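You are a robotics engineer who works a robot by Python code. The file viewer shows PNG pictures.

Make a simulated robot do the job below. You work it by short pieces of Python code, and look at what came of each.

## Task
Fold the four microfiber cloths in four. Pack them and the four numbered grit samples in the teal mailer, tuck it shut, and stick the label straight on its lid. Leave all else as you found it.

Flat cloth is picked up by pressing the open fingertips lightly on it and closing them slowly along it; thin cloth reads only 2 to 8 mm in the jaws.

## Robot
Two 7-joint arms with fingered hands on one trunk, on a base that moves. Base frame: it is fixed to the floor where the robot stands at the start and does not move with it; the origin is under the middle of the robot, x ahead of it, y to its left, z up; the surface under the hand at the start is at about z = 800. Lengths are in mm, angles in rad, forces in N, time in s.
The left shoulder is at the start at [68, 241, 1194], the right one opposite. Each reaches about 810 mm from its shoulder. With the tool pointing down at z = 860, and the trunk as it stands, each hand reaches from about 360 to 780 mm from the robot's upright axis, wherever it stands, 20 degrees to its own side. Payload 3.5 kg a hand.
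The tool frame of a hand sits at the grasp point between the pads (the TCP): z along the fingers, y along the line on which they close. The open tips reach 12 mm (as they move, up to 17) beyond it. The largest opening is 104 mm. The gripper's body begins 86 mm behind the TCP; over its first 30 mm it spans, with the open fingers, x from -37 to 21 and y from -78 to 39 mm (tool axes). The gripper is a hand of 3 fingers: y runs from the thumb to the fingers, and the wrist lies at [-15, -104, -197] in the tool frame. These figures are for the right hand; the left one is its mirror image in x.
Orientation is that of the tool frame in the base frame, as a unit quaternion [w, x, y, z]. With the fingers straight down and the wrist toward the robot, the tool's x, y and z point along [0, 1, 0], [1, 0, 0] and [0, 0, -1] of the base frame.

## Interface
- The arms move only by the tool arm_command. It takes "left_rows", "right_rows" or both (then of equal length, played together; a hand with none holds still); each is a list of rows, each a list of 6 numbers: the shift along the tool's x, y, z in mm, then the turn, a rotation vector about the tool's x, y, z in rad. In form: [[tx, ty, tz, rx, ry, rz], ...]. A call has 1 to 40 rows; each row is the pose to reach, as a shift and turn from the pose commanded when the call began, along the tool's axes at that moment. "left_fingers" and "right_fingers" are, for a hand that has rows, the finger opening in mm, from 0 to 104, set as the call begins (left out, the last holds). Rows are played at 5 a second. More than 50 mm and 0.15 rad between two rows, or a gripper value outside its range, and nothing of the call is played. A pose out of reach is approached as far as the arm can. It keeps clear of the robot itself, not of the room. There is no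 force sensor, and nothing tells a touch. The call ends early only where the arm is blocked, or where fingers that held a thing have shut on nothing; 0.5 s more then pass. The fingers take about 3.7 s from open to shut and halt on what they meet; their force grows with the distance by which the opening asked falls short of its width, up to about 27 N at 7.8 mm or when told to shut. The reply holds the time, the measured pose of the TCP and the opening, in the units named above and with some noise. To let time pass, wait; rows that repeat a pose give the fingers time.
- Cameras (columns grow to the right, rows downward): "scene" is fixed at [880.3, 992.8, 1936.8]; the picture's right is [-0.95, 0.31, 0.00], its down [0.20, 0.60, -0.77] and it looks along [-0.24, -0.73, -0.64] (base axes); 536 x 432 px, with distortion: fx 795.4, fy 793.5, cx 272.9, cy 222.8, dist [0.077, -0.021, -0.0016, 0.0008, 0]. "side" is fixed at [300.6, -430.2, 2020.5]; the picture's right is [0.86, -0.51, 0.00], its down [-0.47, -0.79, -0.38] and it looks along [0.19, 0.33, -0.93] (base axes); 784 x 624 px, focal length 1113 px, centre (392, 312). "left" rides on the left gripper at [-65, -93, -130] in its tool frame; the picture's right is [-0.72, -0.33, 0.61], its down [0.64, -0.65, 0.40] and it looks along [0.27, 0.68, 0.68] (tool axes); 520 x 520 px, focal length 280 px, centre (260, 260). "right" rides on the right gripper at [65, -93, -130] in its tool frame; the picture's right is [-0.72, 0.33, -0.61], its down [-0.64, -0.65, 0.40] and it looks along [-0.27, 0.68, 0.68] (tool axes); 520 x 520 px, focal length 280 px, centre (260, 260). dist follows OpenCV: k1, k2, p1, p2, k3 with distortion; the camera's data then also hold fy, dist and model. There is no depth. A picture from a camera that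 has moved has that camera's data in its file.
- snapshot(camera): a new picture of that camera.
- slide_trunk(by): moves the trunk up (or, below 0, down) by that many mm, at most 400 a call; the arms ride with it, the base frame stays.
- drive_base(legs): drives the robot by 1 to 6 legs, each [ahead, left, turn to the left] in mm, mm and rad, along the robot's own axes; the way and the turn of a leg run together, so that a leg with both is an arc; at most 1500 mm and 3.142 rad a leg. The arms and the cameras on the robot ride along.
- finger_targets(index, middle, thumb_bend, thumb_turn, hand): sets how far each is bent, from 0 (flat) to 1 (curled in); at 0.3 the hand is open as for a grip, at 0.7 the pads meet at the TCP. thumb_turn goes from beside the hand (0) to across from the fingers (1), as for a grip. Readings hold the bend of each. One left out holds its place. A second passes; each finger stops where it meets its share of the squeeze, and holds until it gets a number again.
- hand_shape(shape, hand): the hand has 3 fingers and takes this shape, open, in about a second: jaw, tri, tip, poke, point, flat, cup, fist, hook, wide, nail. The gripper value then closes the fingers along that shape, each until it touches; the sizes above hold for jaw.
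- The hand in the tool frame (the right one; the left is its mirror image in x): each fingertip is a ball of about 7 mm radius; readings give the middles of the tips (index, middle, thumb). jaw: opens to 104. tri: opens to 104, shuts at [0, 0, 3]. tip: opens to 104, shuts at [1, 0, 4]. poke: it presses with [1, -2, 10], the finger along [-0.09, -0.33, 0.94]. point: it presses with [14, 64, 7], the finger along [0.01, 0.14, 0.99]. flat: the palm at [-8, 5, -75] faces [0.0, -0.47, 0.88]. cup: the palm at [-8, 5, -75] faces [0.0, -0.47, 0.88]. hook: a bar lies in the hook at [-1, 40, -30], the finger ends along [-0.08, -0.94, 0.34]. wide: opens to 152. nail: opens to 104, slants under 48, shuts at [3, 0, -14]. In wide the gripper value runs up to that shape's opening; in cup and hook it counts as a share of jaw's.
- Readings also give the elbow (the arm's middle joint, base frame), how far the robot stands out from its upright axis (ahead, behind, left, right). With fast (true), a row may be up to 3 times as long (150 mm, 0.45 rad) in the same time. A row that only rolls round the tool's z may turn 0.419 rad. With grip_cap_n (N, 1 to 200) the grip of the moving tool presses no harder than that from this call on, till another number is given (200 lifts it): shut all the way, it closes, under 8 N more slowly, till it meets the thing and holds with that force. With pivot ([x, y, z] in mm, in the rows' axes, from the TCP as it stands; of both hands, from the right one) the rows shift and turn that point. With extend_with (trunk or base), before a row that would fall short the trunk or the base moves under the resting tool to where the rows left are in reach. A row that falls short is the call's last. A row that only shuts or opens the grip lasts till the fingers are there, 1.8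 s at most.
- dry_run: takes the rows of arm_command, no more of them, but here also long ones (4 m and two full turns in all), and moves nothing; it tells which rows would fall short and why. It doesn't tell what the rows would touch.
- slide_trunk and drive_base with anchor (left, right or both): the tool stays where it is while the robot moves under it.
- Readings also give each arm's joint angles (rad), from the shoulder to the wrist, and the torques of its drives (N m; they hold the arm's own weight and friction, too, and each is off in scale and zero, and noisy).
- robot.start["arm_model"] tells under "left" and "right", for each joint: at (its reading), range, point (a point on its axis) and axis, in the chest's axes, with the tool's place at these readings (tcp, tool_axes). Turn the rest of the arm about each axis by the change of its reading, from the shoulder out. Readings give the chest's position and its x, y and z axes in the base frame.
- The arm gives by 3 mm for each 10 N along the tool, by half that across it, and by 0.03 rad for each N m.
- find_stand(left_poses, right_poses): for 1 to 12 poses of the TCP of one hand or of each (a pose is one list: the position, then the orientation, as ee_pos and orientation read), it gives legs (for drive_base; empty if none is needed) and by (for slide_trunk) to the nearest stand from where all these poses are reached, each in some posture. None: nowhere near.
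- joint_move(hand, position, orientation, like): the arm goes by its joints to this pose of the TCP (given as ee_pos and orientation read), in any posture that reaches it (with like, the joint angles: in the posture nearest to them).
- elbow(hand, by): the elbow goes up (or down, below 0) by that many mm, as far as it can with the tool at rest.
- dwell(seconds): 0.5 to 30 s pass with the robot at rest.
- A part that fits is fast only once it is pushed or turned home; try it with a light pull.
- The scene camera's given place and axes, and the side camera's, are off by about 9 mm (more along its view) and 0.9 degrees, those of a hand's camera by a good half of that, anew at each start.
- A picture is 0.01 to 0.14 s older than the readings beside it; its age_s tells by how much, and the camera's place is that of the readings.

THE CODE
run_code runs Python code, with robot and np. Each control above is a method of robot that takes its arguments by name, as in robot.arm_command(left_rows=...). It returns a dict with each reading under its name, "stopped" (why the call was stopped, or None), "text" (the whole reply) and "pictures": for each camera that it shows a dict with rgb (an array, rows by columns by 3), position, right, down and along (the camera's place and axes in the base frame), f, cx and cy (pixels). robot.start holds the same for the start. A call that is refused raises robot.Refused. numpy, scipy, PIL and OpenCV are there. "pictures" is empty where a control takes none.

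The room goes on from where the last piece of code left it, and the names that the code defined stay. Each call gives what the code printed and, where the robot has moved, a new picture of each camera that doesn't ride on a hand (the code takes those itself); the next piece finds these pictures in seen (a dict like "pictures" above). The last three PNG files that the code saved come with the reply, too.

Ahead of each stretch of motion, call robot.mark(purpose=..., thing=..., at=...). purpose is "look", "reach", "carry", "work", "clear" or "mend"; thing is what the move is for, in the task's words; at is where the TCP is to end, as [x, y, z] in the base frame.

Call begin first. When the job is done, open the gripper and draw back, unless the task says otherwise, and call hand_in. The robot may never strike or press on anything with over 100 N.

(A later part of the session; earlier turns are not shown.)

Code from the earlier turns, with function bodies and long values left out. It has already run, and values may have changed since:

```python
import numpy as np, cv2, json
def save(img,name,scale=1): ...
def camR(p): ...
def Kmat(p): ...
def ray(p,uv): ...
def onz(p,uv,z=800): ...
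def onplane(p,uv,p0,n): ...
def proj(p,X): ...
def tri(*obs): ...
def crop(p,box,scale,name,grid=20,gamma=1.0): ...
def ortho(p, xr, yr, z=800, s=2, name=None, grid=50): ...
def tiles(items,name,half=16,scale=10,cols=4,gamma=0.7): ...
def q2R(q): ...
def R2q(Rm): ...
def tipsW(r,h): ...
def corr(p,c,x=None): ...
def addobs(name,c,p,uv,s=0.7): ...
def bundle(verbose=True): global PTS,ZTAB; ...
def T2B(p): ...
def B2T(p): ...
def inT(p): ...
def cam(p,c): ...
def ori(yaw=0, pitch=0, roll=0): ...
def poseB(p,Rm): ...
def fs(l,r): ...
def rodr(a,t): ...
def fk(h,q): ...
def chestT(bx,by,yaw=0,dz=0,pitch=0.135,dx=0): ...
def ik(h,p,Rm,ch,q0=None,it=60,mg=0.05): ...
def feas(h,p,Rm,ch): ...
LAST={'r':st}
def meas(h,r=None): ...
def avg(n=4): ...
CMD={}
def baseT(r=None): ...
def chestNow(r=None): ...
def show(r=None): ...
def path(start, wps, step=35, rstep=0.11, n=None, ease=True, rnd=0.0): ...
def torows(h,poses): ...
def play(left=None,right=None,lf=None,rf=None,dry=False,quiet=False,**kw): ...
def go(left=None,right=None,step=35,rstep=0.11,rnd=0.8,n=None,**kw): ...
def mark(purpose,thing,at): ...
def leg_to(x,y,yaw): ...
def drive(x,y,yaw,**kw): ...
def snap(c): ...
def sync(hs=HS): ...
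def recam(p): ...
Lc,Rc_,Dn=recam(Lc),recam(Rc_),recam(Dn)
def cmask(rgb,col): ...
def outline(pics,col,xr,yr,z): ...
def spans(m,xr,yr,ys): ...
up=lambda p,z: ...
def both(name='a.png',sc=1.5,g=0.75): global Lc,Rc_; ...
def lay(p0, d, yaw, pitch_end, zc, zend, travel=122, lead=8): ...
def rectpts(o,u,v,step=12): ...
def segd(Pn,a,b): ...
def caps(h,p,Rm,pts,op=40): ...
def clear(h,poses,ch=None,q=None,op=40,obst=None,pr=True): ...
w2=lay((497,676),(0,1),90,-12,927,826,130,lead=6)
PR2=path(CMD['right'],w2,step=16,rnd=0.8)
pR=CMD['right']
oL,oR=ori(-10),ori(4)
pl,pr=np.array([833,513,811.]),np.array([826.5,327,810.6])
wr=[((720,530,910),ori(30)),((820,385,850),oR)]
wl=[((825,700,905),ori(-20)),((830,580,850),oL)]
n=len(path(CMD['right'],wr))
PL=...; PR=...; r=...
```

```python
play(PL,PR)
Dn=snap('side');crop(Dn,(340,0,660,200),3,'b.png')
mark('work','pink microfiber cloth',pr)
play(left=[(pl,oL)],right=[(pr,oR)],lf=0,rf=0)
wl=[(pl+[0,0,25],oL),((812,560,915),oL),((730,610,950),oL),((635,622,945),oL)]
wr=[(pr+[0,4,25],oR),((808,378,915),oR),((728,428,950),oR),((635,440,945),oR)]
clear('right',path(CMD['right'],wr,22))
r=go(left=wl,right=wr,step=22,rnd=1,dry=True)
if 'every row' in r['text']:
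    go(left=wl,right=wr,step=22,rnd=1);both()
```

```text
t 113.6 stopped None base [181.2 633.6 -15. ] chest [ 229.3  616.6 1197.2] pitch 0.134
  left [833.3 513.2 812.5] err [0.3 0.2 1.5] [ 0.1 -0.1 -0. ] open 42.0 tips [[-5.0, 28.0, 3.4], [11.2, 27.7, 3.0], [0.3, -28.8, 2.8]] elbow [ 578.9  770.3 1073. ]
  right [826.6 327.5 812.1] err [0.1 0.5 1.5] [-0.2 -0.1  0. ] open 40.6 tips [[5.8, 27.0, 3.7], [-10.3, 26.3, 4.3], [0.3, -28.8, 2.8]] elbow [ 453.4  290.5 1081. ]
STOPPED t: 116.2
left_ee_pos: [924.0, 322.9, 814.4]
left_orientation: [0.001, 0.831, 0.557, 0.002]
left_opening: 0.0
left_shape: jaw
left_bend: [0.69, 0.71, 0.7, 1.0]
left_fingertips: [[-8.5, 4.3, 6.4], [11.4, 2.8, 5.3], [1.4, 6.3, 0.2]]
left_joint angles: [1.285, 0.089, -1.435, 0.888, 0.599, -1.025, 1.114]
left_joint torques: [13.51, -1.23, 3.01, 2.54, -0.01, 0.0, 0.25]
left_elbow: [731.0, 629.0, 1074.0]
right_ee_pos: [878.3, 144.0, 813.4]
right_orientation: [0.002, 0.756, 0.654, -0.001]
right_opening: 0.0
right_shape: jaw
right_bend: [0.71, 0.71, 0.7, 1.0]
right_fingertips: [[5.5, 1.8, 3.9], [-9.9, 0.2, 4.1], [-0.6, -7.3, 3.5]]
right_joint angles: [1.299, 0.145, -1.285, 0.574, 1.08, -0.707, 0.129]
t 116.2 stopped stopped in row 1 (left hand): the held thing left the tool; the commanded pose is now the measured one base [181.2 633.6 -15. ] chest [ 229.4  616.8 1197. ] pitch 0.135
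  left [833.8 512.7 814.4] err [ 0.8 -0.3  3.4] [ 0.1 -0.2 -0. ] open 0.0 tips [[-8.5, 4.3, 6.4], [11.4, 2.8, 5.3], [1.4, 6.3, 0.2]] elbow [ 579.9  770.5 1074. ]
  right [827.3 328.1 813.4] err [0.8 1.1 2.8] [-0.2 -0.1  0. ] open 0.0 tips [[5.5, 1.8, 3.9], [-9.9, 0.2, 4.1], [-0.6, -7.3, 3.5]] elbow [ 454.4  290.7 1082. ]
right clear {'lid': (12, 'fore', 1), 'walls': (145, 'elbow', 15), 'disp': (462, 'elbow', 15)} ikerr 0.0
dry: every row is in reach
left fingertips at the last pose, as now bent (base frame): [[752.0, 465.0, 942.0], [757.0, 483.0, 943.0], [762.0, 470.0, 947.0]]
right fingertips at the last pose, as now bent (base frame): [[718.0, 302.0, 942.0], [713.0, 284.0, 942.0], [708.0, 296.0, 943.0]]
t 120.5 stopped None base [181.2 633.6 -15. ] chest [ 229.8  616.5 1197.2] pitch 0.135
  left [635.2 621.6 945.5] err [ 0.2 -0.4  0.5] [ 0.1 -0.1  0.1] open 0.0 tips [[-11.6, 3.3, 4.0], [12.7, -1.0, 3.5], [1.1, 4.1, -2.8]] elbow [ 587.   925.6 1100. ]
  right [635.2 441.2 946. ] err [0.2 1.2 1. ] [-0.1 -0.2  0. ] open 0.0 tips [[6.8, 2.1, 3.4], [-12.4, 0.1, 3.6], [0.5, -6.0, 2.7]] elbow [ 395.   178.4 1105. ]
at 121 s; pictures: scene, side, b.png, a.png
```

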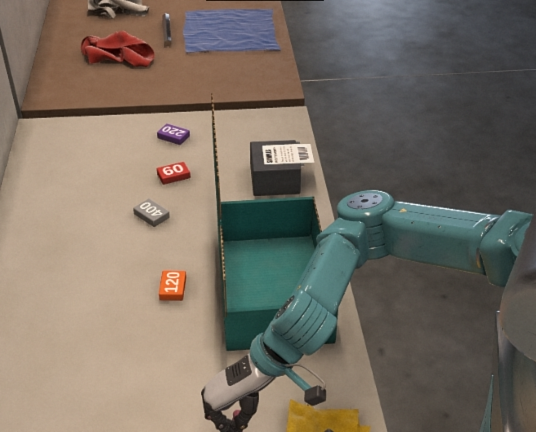

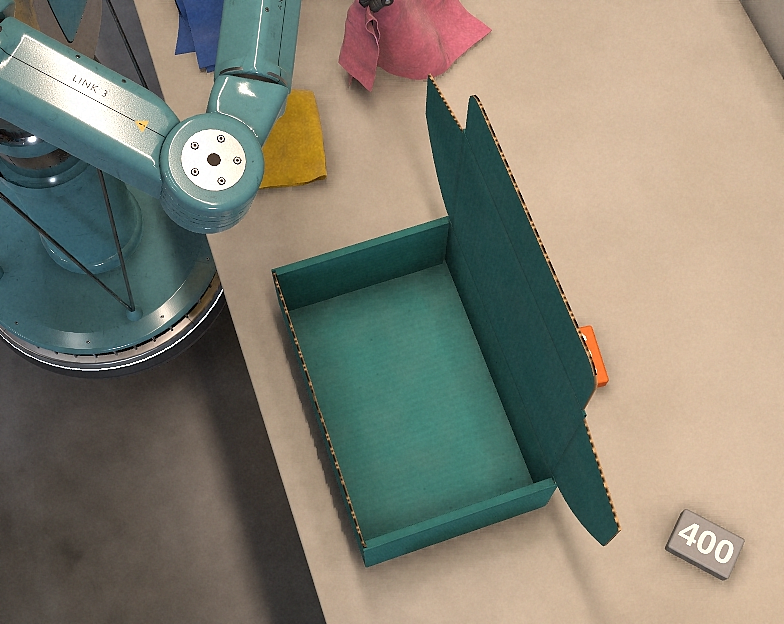

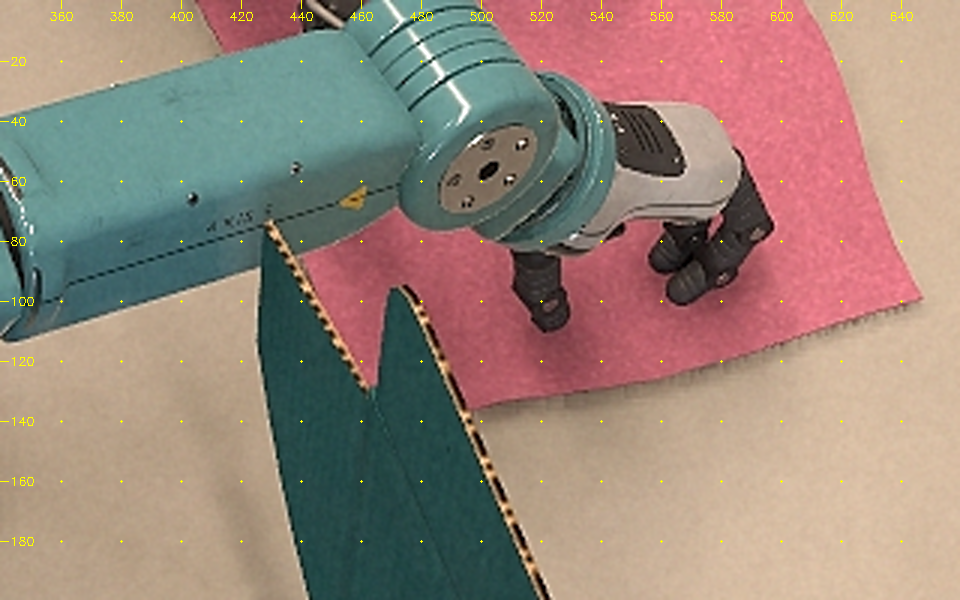

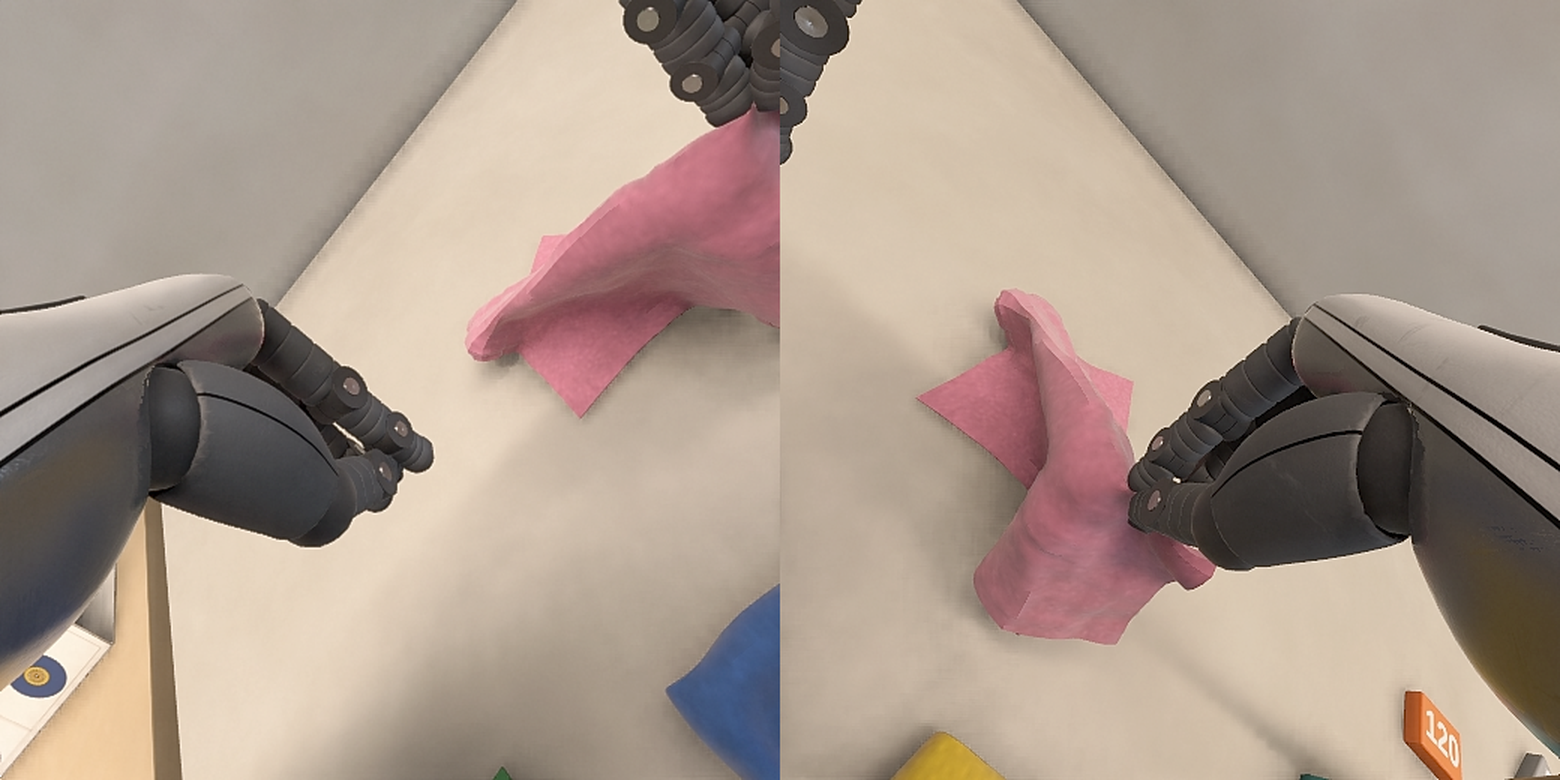

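```python
sync()
_play=play
class Stop(Exception): pass
def play(*a,**k):
    r=_play(*a,**k)
    if not k.get('dry') and r['stopped']:
        sync(); raise Stop(r['stopped'])
    return r
crop(Lc,(290,60,520,300),5,'a.png',gamma=0.9);crop(Rc_,(70,170,310,450),4.5,'b.png',gamma=0.9)
for n,a,b in [('N',(387.5,278),(91,265.5)),('F',(361,157.5),(235.5,254)),('tip',(314,232),(148,195)),('base',(346,232),(153,230))]:
    print(n,tri((Lc,a),(Rc_,b)))
Dn=snap('side');crop(Dn,(320,0,520,110),6,'c.png')
```

```text
N (array([665.2, 546.4, 804.3]), [0.1, 0.1])
F (array([803.5, 445.6, 802. ]), [0.1, 0.1])
tip (array([735.1, 558.4, 848.5]), [0.6, 0.6])
base (array([731.6, 534.6, 815. ]), [0.6, 0.6])
at 121 s; pictures: a.png, b.png, c.png
```

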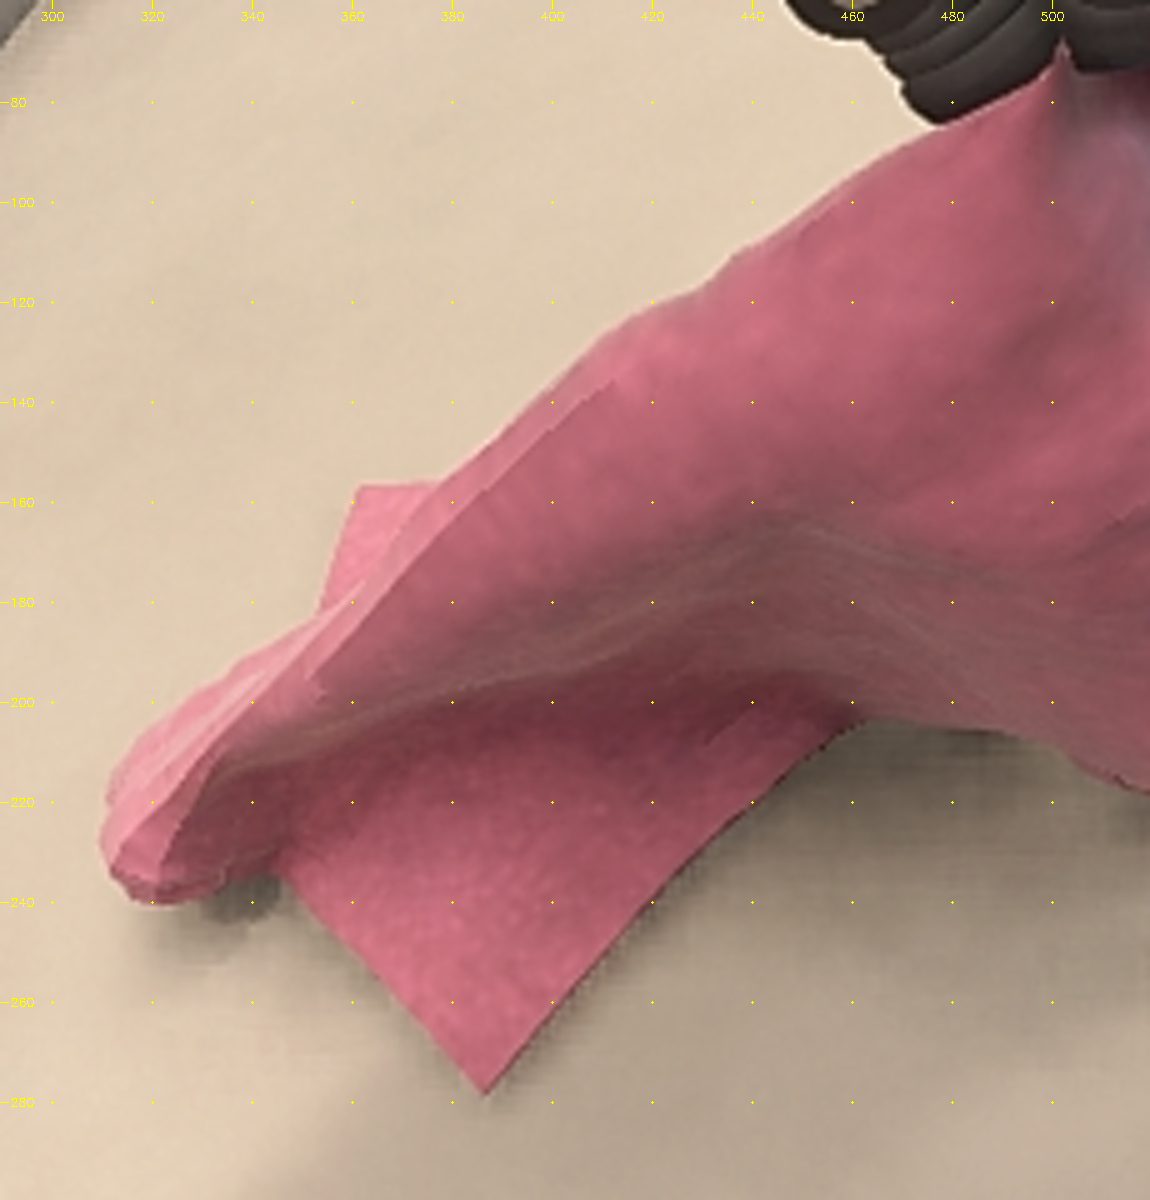

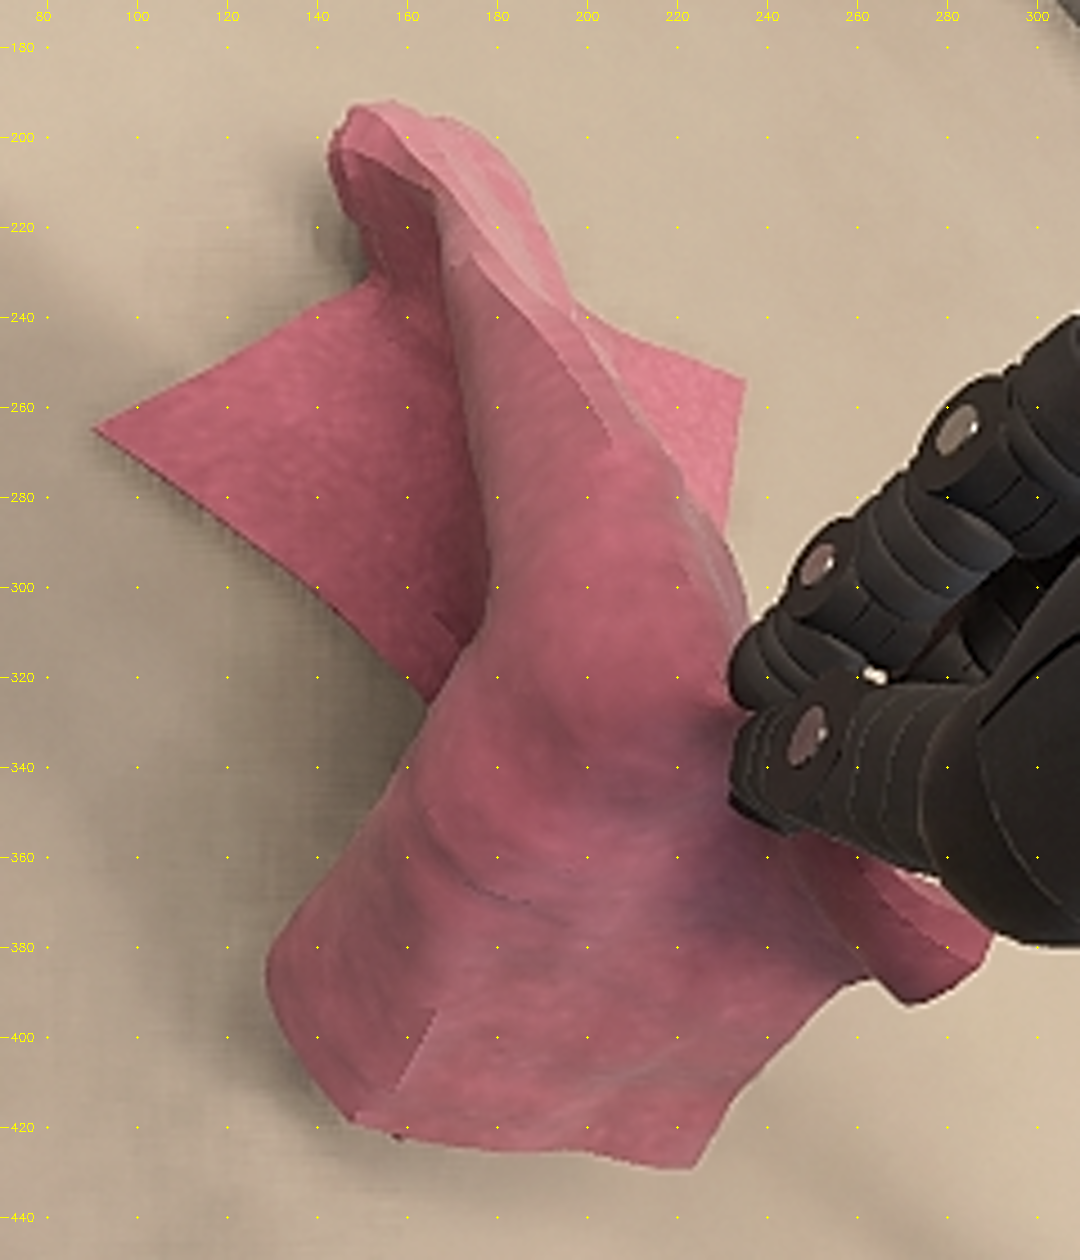

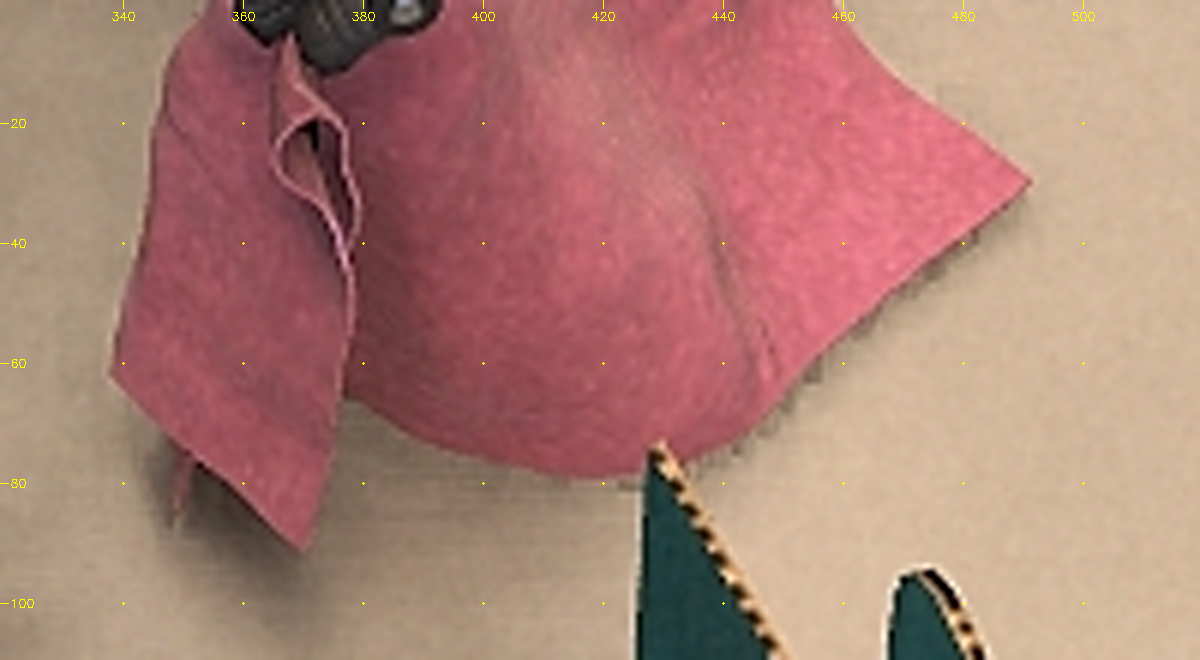

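```python
for a,b in [((321,233),(143,202)),((333,211),(166,212)),((353,196),(171,228)),((411,137),(205,269)),((312,231),(149,193)),((311,220),(157,192)),((354,182),(196,237)),((336,194),(183,205))]:
    print(tri((Lc,a),(Rc_,b)))
# visual hull cross-sections square to the ridge
mL,mR,mD=[cmask(p['rgb'],'pink') for p in (Lc,Rc_,Dn)]
def inside(p,m,X,default=True):
    uv=np.round(proj(p,X)).astype(int);ok=(uv[:,0]>=0)&(uv[:,0]<m.shape[1])&(uv[:,1]>=0)&(uv[:,1]<m.shape[0])
    o=np.full(len(X),default);o[ok]=m[uv[ok,1],uv[ok,0]]>0;return o
d=np.array([0.707,0.707,0]);e=np.array([0.707,-0.707,0]);c0=np.array([740,555,0.])
for s in (0,-15,-30,-45):
    print('s',s,c0+d*s)
    for z in range(895,815,-5):
        X=np.array([c0+d*s+e*t+[0,0,z] for t in range(-40,41,2)])
        print(z,''.join('#' if v else ('|' if i==20 else '.') for i,v in enumerate(inside(Lc,mL,X)&inside(Rc_,mR,X))))
```

```text
(array([722.8, 555. , 852.1]), [1.4, 1.4])
(array([720.9, 533.1, 864.6]), [0.1, 0.1])
(array([696.4, 517.9, 884.7]), [0.8, 0.8])
(array([659.9, 480.6, 923.4]), [0.6, 0.6])
(array([736.4, 558.9, 850.2]), [0.7, 0.7])
(array([732. , 552.1, 865.5]), [1.5, 1.5])
(array([728.1, 498.6, 861. ]), [0.8, 0.8])
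(array([712.8, 524.4, 890.5]), [3.4, 3.4])
s 0 [740. 555.   0.]
895 ....................|....................
890 ....................|....................
885 ....................|....................
880 ....................|....................
875 ....................|....................
870 ....................|....................
865 ....................|....................
860 ....................|....................
855 ....................|....................
850 ...................######.##.............
845 .................#################.......
840 ..................###################....
835 ..................######################.
830 ..................#######################
825 ...................######################
820 ....................|####################
s -15 [729.4 544.4   0. ]
895 ....................|....................
890 ....................|....................
885 ....................|....................
880 ....................|....................
875 ....................|....................
870 ................##..|....................
865 ..............#############..............
860 ..............################...........
855 ..............###################........
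850 ..............######################.....
845 ...............#######################...
840 .................#######################.
835 ..................#######################
830 ...................######################
825 ....................|.###################
820 ....................|.###################
s -30 [718.8 533.8   0. ]
895 ....................|....................
890 ............#.......|....................
885 ..........##########|....................
880 ..........#############..................
875 ..........################...............
870 ..........##################.............
865 ...........####################..........
860 .............#####################.......
855 ..............######################.....
850 ................######################...
845 ..................######################.
840 ...................######################
835 ....................#####################
830 ....................|####################
825 ....................#####################
820 ....................#####################
s -45 [708.2 523.2   0. ]
895 ......############..|....................
890 ......###############....................
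885 ........###############..................
880 .........#################...............
875 ..........##################.............
870 ............################.##..........
865 ..............####################.......
860 ...............#####################.....
855 ...............########################..
850 ...............##########################
845 ..............###########################
840 .............############################
835 ............#############################
830 ............#############################
825 ..........###############################
820 .........################################
at 121 s; pictures: none, as the robot has not moved
```

```python
o=ori(-45);p=np.array([724,535,858.])
w=[((705,570,930),ori(-35)),(up(p,45),o),(p,o)]
PL=path(CMD['left'],w,step=18,rstep=0.07,rnd=1)
r=play(left=PL,dry=True)
if 'every row' in r['text']:
    mark('mend','pink microfiber cloth',p)
    play(left=PL,lf=56)
both()
```

```text
dry: every row is in reach
left fingertips at the last pose, as now bent (base frame): [[813.0, 360.0, 854.0], [831.0, 375.0, 855.0], [825.0, 365.0, 861.0]]
t 123.5 stopped None base [181.2 633.6 -15. ] chest [ 230.   616.4 1196.4] pitch 0.136
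  left [724.2 534.6 858.1] err [ 0.2 -0.4  0.1] [0.  0.2 0.1] open 55.7 tips [[-5.9, 34.6, 3.5], [10.7, 35.3, 4.3], [0.3, -36.1, 2.6]] elbow [ 590.   888.4 1082. ]
  right [635.4 441.2 946.1] err [ 0.2 -0.1  0.1] [-0.1  0.1 -0. ] open 0.0 tips [[6.8, 2.1, 3.4], [-12.4, 0.1, 3.6], [0.5, -6.0, 2.7]] elbow [ 395.   178.4 1104. ]
at 124 s; pictures: scene, side, a.png
```

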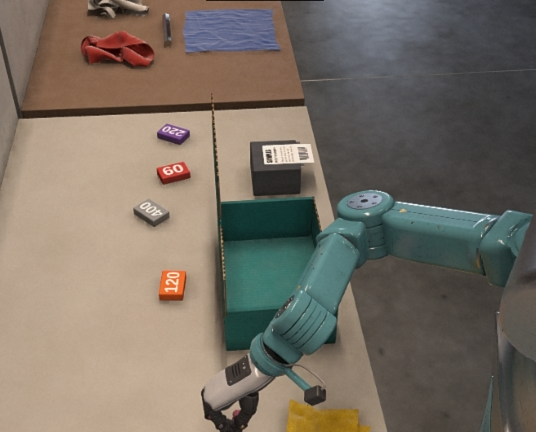

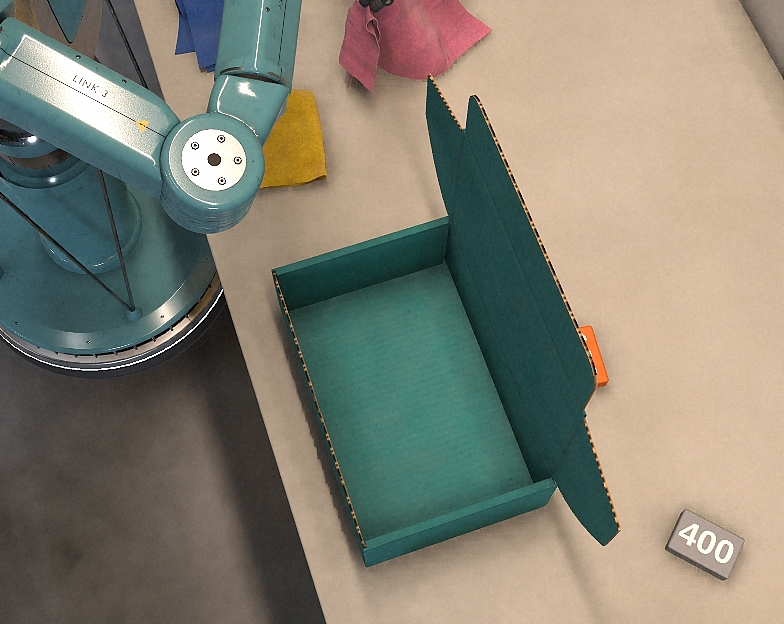

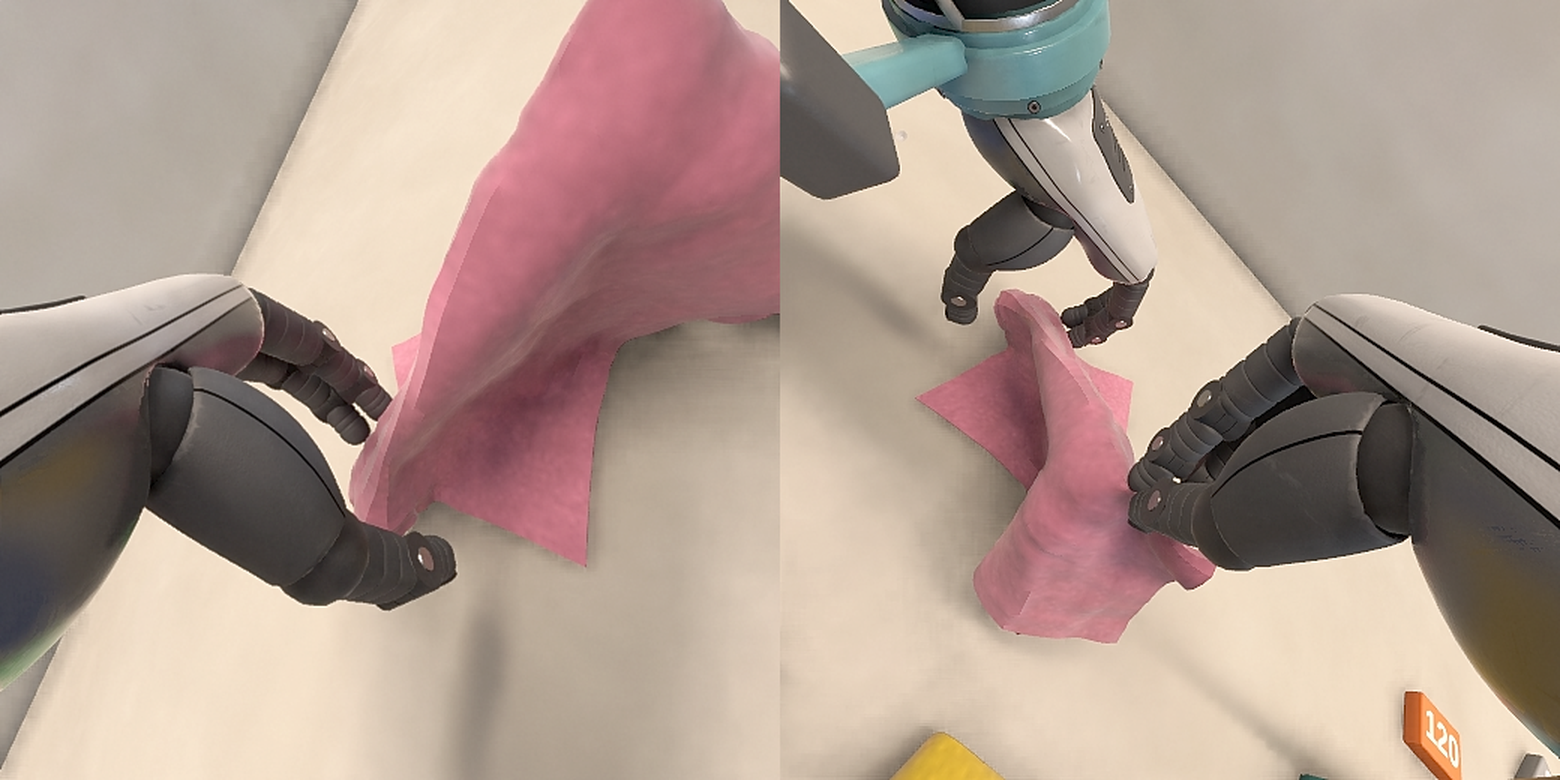

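```python
play(left=[CMD['left']],lf=0,grip_cap_n=14)
oL,oR=ori(-16),ori(10)
wl=[((715,560,905),ori(-40)),((680,598,945),ori(-28)),((637,608,950),oL)]
wr=[((637,441,950),oR)]
r=go(left=wl,right=wr,step=20,rstep=.08,rnd=1,dry=True)
if 'every row' in r['text']:
    go(left=wl,right=wr,step=20,rstep=.08,rnd=1)
both()
```

```text
t 126.3 stopped None base [181.2 633.6 -15. ] chest [ 230.   616.5 1196.4] pitch 0.136
  left [724.4 534.6 858.6] err [ 0.4 -0.4  0.6] [0.  0.2 0.1] open 0.0 tips [[-7.6, 2.6, 4.0], [10.1, -3.5, 1.8], [-0.7, -9.6, 3.2]] elbow [ 590.   888.4 1082. ]
  right [635.4 441.2 946.1] err [ 0.2 -0.1  0.1] [-0.1  0.1 -0. ] open 0.0 tips [[6.8, 2.1, 3.4], [-12.4, 0.1, 3.6], [0.5, -6.0, 2.7]] elbow [ 395.   178.4 1104. ]
dry: every row is in reach
left fingertips at the last pose, as now bent (base frame): [[750.0, 450.0, 946.0], [754.0, 468.0, 948.0], [744.0, 462.0, 947.0]]
right fingertips at the last pose, as now bent (base frame): [[719.0, 302.0, 946.0], [716.0, 283.0, 946.0], [710.0, 295.0, 947.0]]
t 129.6 stopped None base [181.2 633.6 -15. ] chest [ 229.7  616.4 1197.4] pitch 0.135
  left [637.2 608.4 950. ] err [0.2 0.4 0. ] [-0.2 -0.1  0. ] open 0.0 tips [[-6.5, -1.8, 3.3], [12.0, 4.2, 4.3], [4.2, -4.7, 1.0]] elbow [ 590.1  925.3 1108. ]
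  right [636.8 440.6 949.9] err [-0.2 -0.4 -0.1] [-0.2 -0.1  0.1] open 0.0 tips [[6.8, 2.1, 3.4], [-12.4, 0.1, 3.6], [0.5, -6.0, 2.7]] elbow [ 391.2  172.5 1109. ]
at 130 s; pictures: scene, side, a.png
```

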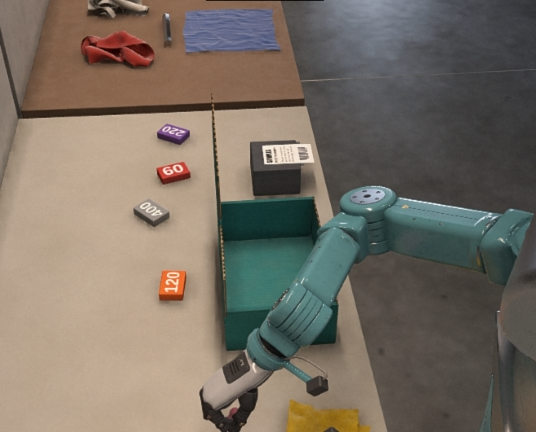

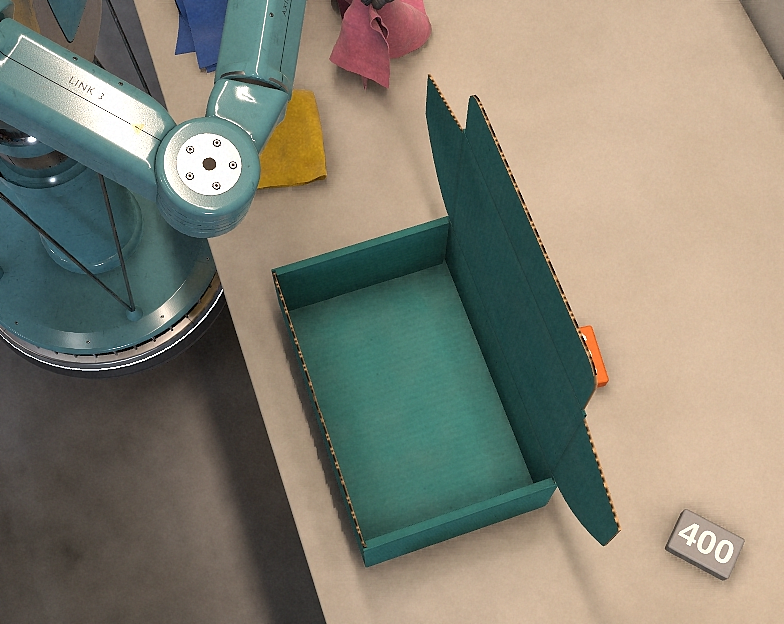

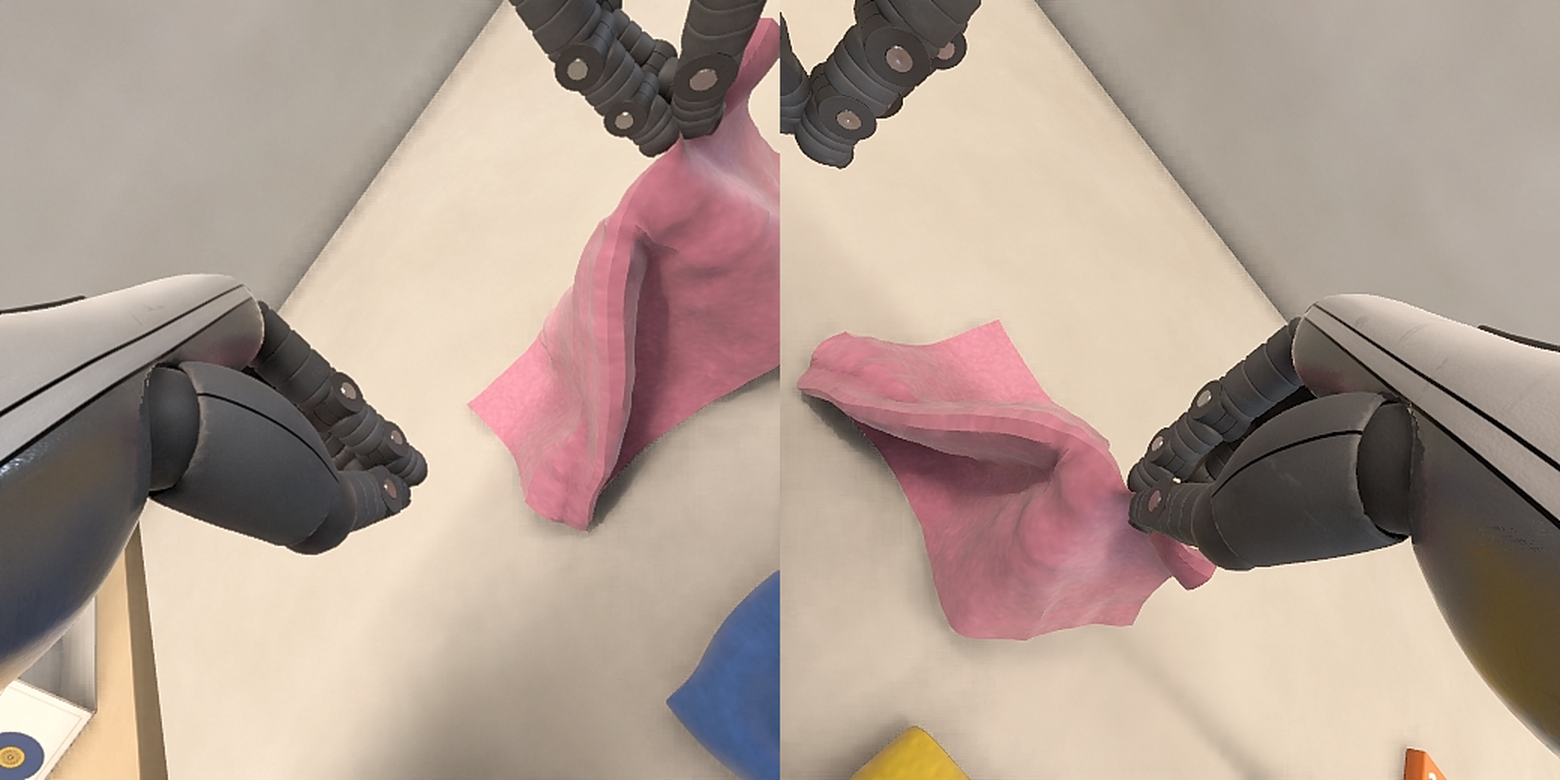

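```python
Dn=snap('side')
crop(Lc,(290,0,520,370),3.5,'a.png',gamma=0.9);crop(Rc_,(0,190,310,450),4.2,'b.png',gamma=0.9);crop(Dn,(310,0,460,110),7,'c.png')
for n,a,b in [('F',(312,270),(146,214)),('t1',(391,353),(11,258)),('t2',(350,334),(44,222)),('dimple',(427,153),(187,300)),('rend',(510,13),(289,381))]:
    print(n,tri((Lc,a),(Rc_,b)))
print(B2T(tipsW(LAST['r'],'right')))
```

```text
F (array([742.7, 566.5, 801.7]), [0.5, 0.5])
t1 (array([614.1, 583.5, 812.8]), [0.3, 0.3])
t2 (array([645.1, 592.9, 827.4]), [0.1, 0.1])
dimple (array([628.2, 476.9, 932.7]), [0.0, 0.0])
rend (array([628.1, 406.2, 952.2]), [0.2, 0.2])
[[637.7 447.6 946.5]
 [639.1 428.4 946.4]
 [630.8 440.  947.2]]
at 130 s; pictures: a.png, b.png, c.png
```

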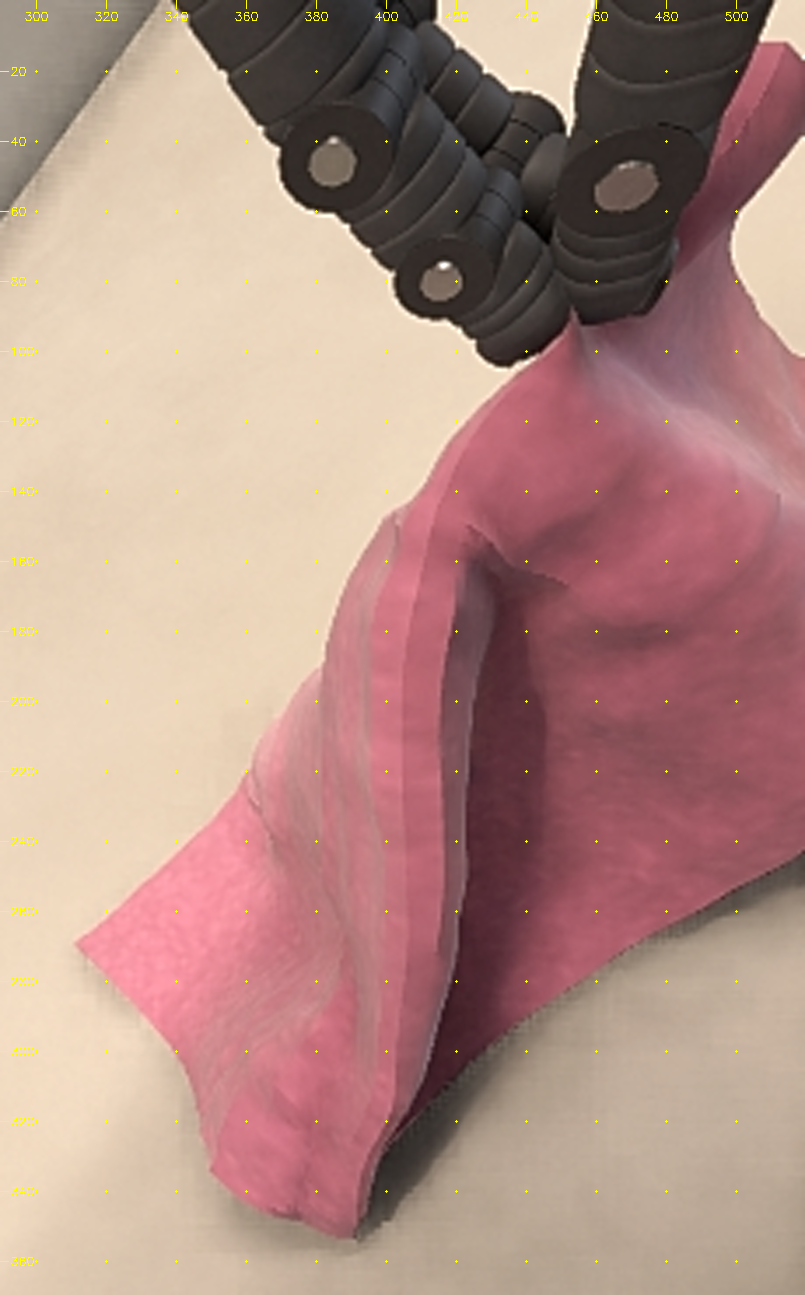

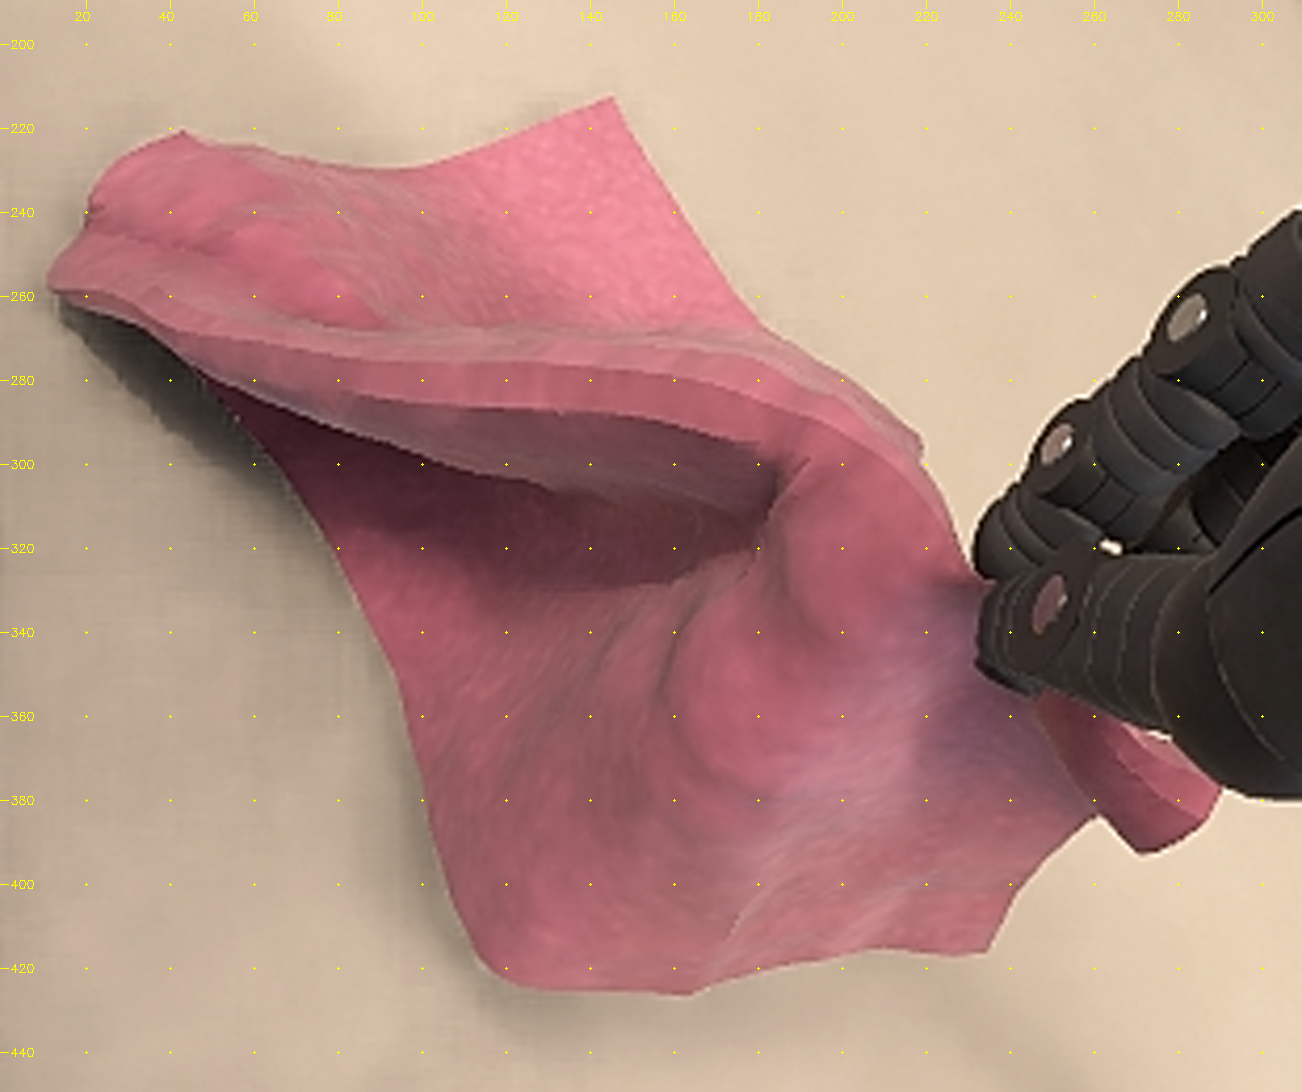

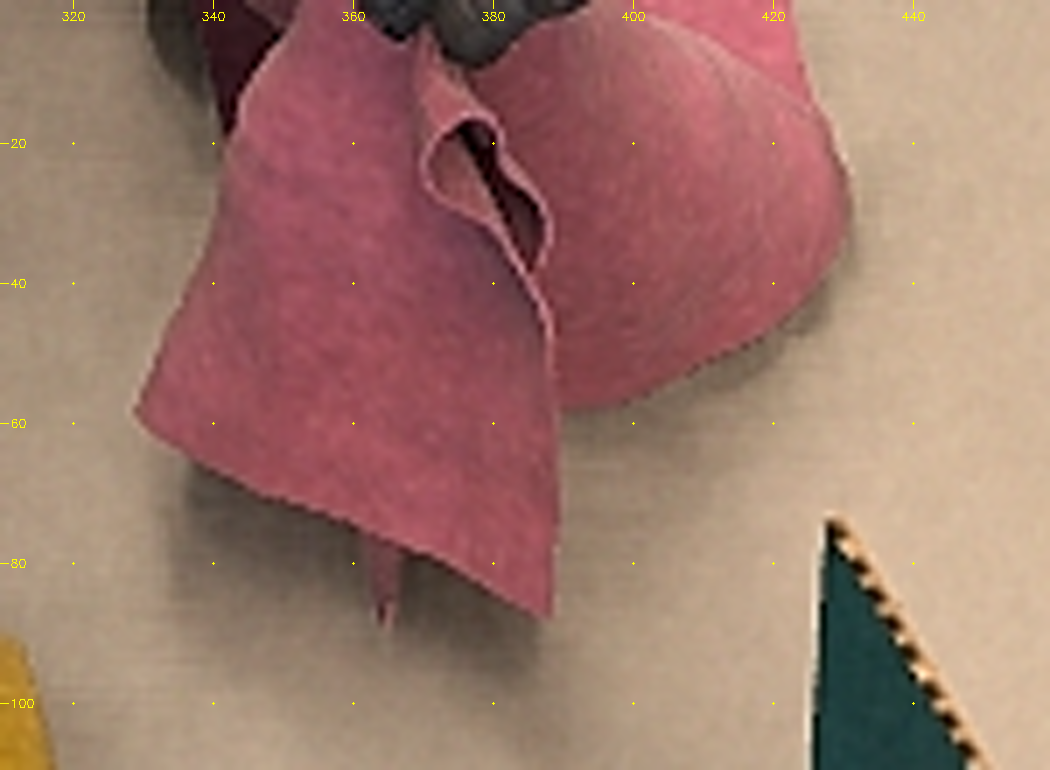

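```python
for uv in [(402,325),(430,298),(460,275),(520,242)]: print(onz(Lc,uv,803))
for uv in [(50,282),(70,305),(90,340),(105,395),(120,423)]: print(onz(Rc_,uv,803))
for a,b in [((372,343),(20,240)),((405,290),(50,272)),((407,200),(140,279)),((420,230),(100,288))]: print(tri((Lc,a),(Rc_,b)))
a=ortho(Lc,(550,800),(370,650),z=803,s=2.5);b=ortho(Rc_,(550,800),(370,650),z=803,s=2.5);save(np.hstack([a,b]),'b.png')
```

```text
[624.5 558.3 803. ]
[620.8 524.9 803. ]
[614.1 495.2 803. ]
[596.1 450.7 803. ]
[624.3 555.5 803. ]
[622.4 530.8 803. ]
[614.  497.9 803. ]
[593.4 456.8 803. ]
[586.7 432.5 803. ]
(array([622.7, 586. , 832.1]), [0.9, 0.9])
(array([607. , 542.1, 882.8]), [2.5, 2.5])
(array([622.6, 503.2, 924.5]), [1.7, 1.7])
(array([608.5, 513.3, 915.2]), [2.7, 2.7])
at 130 s; pictures: b.png
```

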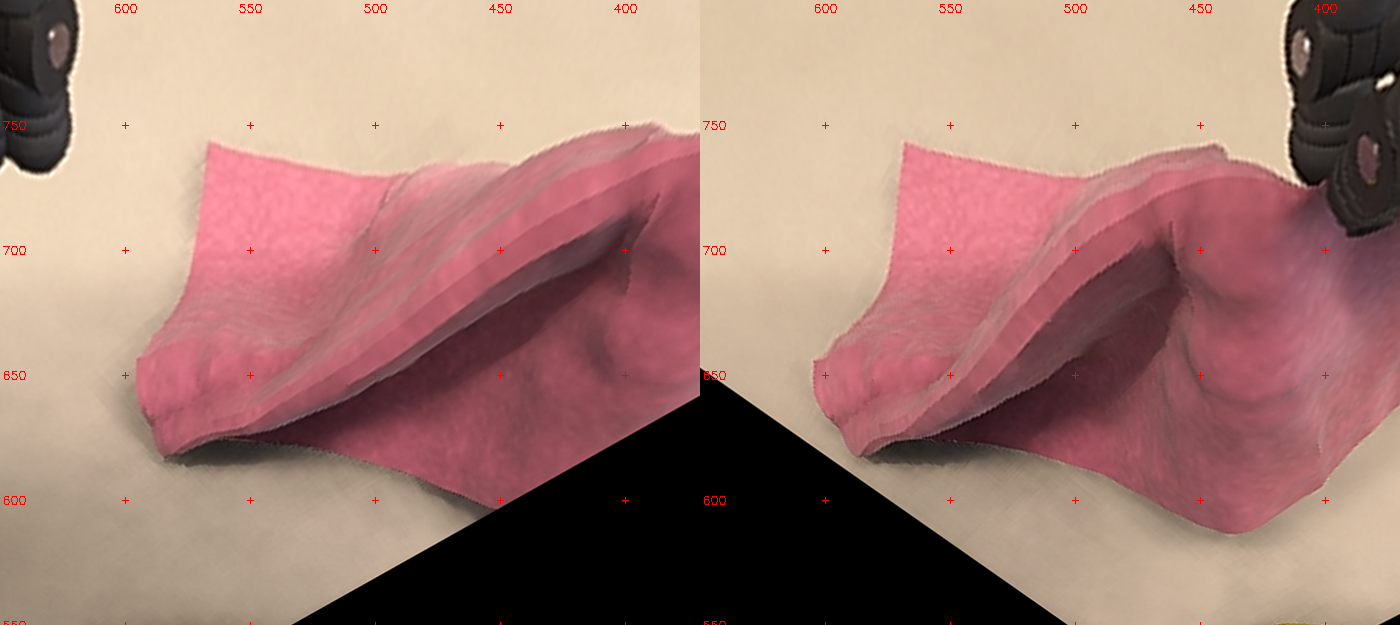

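```python
mL,mR=[cmask(p['rgb'],'pink') for p in (Lc,Rc_)]
for y in (575,560,545,530):
    print('y',y,' x=580..690')
    for z in range(910,805,-5):
        X=np.array([[x,y,z] for x in range(580,691,2)],float)
        print(z,''.join('#' if v else ('|' if i%10==0 else '.') for i,v in enumerate(inside(Lc,mL,X)&inside(Rc_,mR,X))))
```

```text
y 575  x=580..690
910 |..########.........|.........|.........|.........|.....
905 |...#######.........|.........|.........|.........|.....
900 |...#######.........|.........|.........|.........|.....
895 |....######.........|.........|.........|.........|.....
890 |.....#####.........|.........|.........|.........|.....
885 |......####.........|.........|.........|.........|.....
880 |......####.........|.........|.........|.........|.....
875 |.......###.........|.........|.........|.........|.....
870 |........##.......#######.....|.........|.........|.....
865 |.........#......#########....|.........|.........|.....
860 |.........|......###########..|.........|.........|.....
855 |.........|......##############.........|.........|.....
850 |.........|.....#################.......|.........|.....
845 |.........|....###################......|.........|.....
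840 |.........|....######################...|.........|.....
835 |.........|....########################.|.........|.....
830 |.........|.....########################|.........|.....
825 |.........|......##########################.......|.....
820 |.........|.......############################....|.....
815 |.........|........############################...|.....
810 |.........|.........##############################|.....
y 560  x=580..690
910 |...##....|.........|.........|.........|.........|.....
905 |....#....|#######..|.........|.........|.........|.....
900 |.........|########.|.........|.........|.........|.....
895 |.........|###########........|.........|.........|.....
890 |.........##############......|.........|.........|.....
885 |........################.....|.........|.........|.....
880 |........###################..|.........|.........|.....
875 |.........###################.|.........|.........|.....
870 |.........|#####################........|.........|.....
865 |.........|.######################......|.........|.....
860 |.........|..#######################....|.........|.....
855 |.........|...##########################|.........|.....
850 |.........|....###########################........|.....
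845 |.........|.....##################################|.....
840 |.........|......#######################################
835 |.........|.......######################################
830 |.........|.......######################################
825 |.........|........#####################################
820 |.........|.........####################################
815 |.........|.........|###################################
810 |.........|.........|###################################
y 545  x=580..690
910 |....##################.......|.........|.........|.....
905 |.....###################.....|.........|.........|.....
900 |......######################.|.........|.........|.....
895 |.......##########################......|.........|.....
890 |........#|################################.#.....|.....
885 |.........######################################..|.....
880 |.........|.######################################|.....
875 |.........|.#######################################.....
870 |.........|...########################################..
865 |.........|..##########################################.
860 |.........|....#########################################
855 |.........|....#########################################
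850 |.........|.....########################################
845 |.........|.....########################################
840 |.........|......#######################################
835 |.........|........#####################################
830 |.........|.........####################################
825 |.........|........#|###################################
820 |.........|.........####################################
815 |.........|.........|###################################
810 |.........|.........|##.################################
y 530  x=580..690
910 |......##############################...|.........|.....
905 |......###############################..|.........|.....
900 |.......################################|.........|.....
895 |........#################################........|.....
890 |........###################################......|.....
885 |.........####################################....|.....
880 |.........|##.##################################..|.....
875 |.........|#######################################|.....
870 |.........|.########################################....
865 |.........|..#...#####################################..
860 |.........|..###.######################################.
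855 |.........|....##..#####################################
850 |.........|.....##..####################################
845 |.........|.....##..|###################################
840 |.........|......###|.##################################
835 |.........|......###|..#################################
830 |.........|......#####..################################
825 |.........|........#####.###############################
820 |.........|........####.#.##############################
815 |.........|.........######.#############################
810 |.........|.........#######.############################
at 130 s; pictures: none, as the robot has not moved
```

```python
o=ori(-10,0,-42);p=np.array([622,557,856.])
w=[(p-o[:,2]*55,o),(p,o)]
PL=path(CMD['left'],w,step=18,rstep=0.1,rnd=1)
r=play(left=PL,dry=True)
if 'every row' in r['text']:
    mark('mend','pink microfiber cloth',p)
    play(left=PL,lf=58,grip_cap_n=200)
both()
```

```text
dry: every row is in reach
left fingertips at the last pose, as now bent (base frame): [[722.0, 406.0, 859.0], [733.0, 416.0, 845.0], [723.0, 415.0, 853.0]]
t 132.4 stopped None base [181.2 633.6 -15. ] chest [ 229.8  616.5 1197.1] pitch 0.135
  left [622.3 556.6 856.3] err [ 0.3 -0.4  0.3] [ 0.2 -0.  -0.3] open 57.4 tips [[-5.8, 36.2, 3.9], [10.4, 36.7, 4.1], [1.0, -37.4, 2.7]] elbow [ 505.   991.6 1015. ]
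  right [636.8 440.7 949.9] err [-0.2 -0.3 -0.1] [-0.4 -0.2  0.1] open 0.0 tips [[6.8, 2.1, 3.4], [-12.4, 0.1, 3.6], [0.5, -6.0, 2.7]] elbow [ 391.4  171.5 1112. ]
at 132 s; pictures: scene, side, a.png
```

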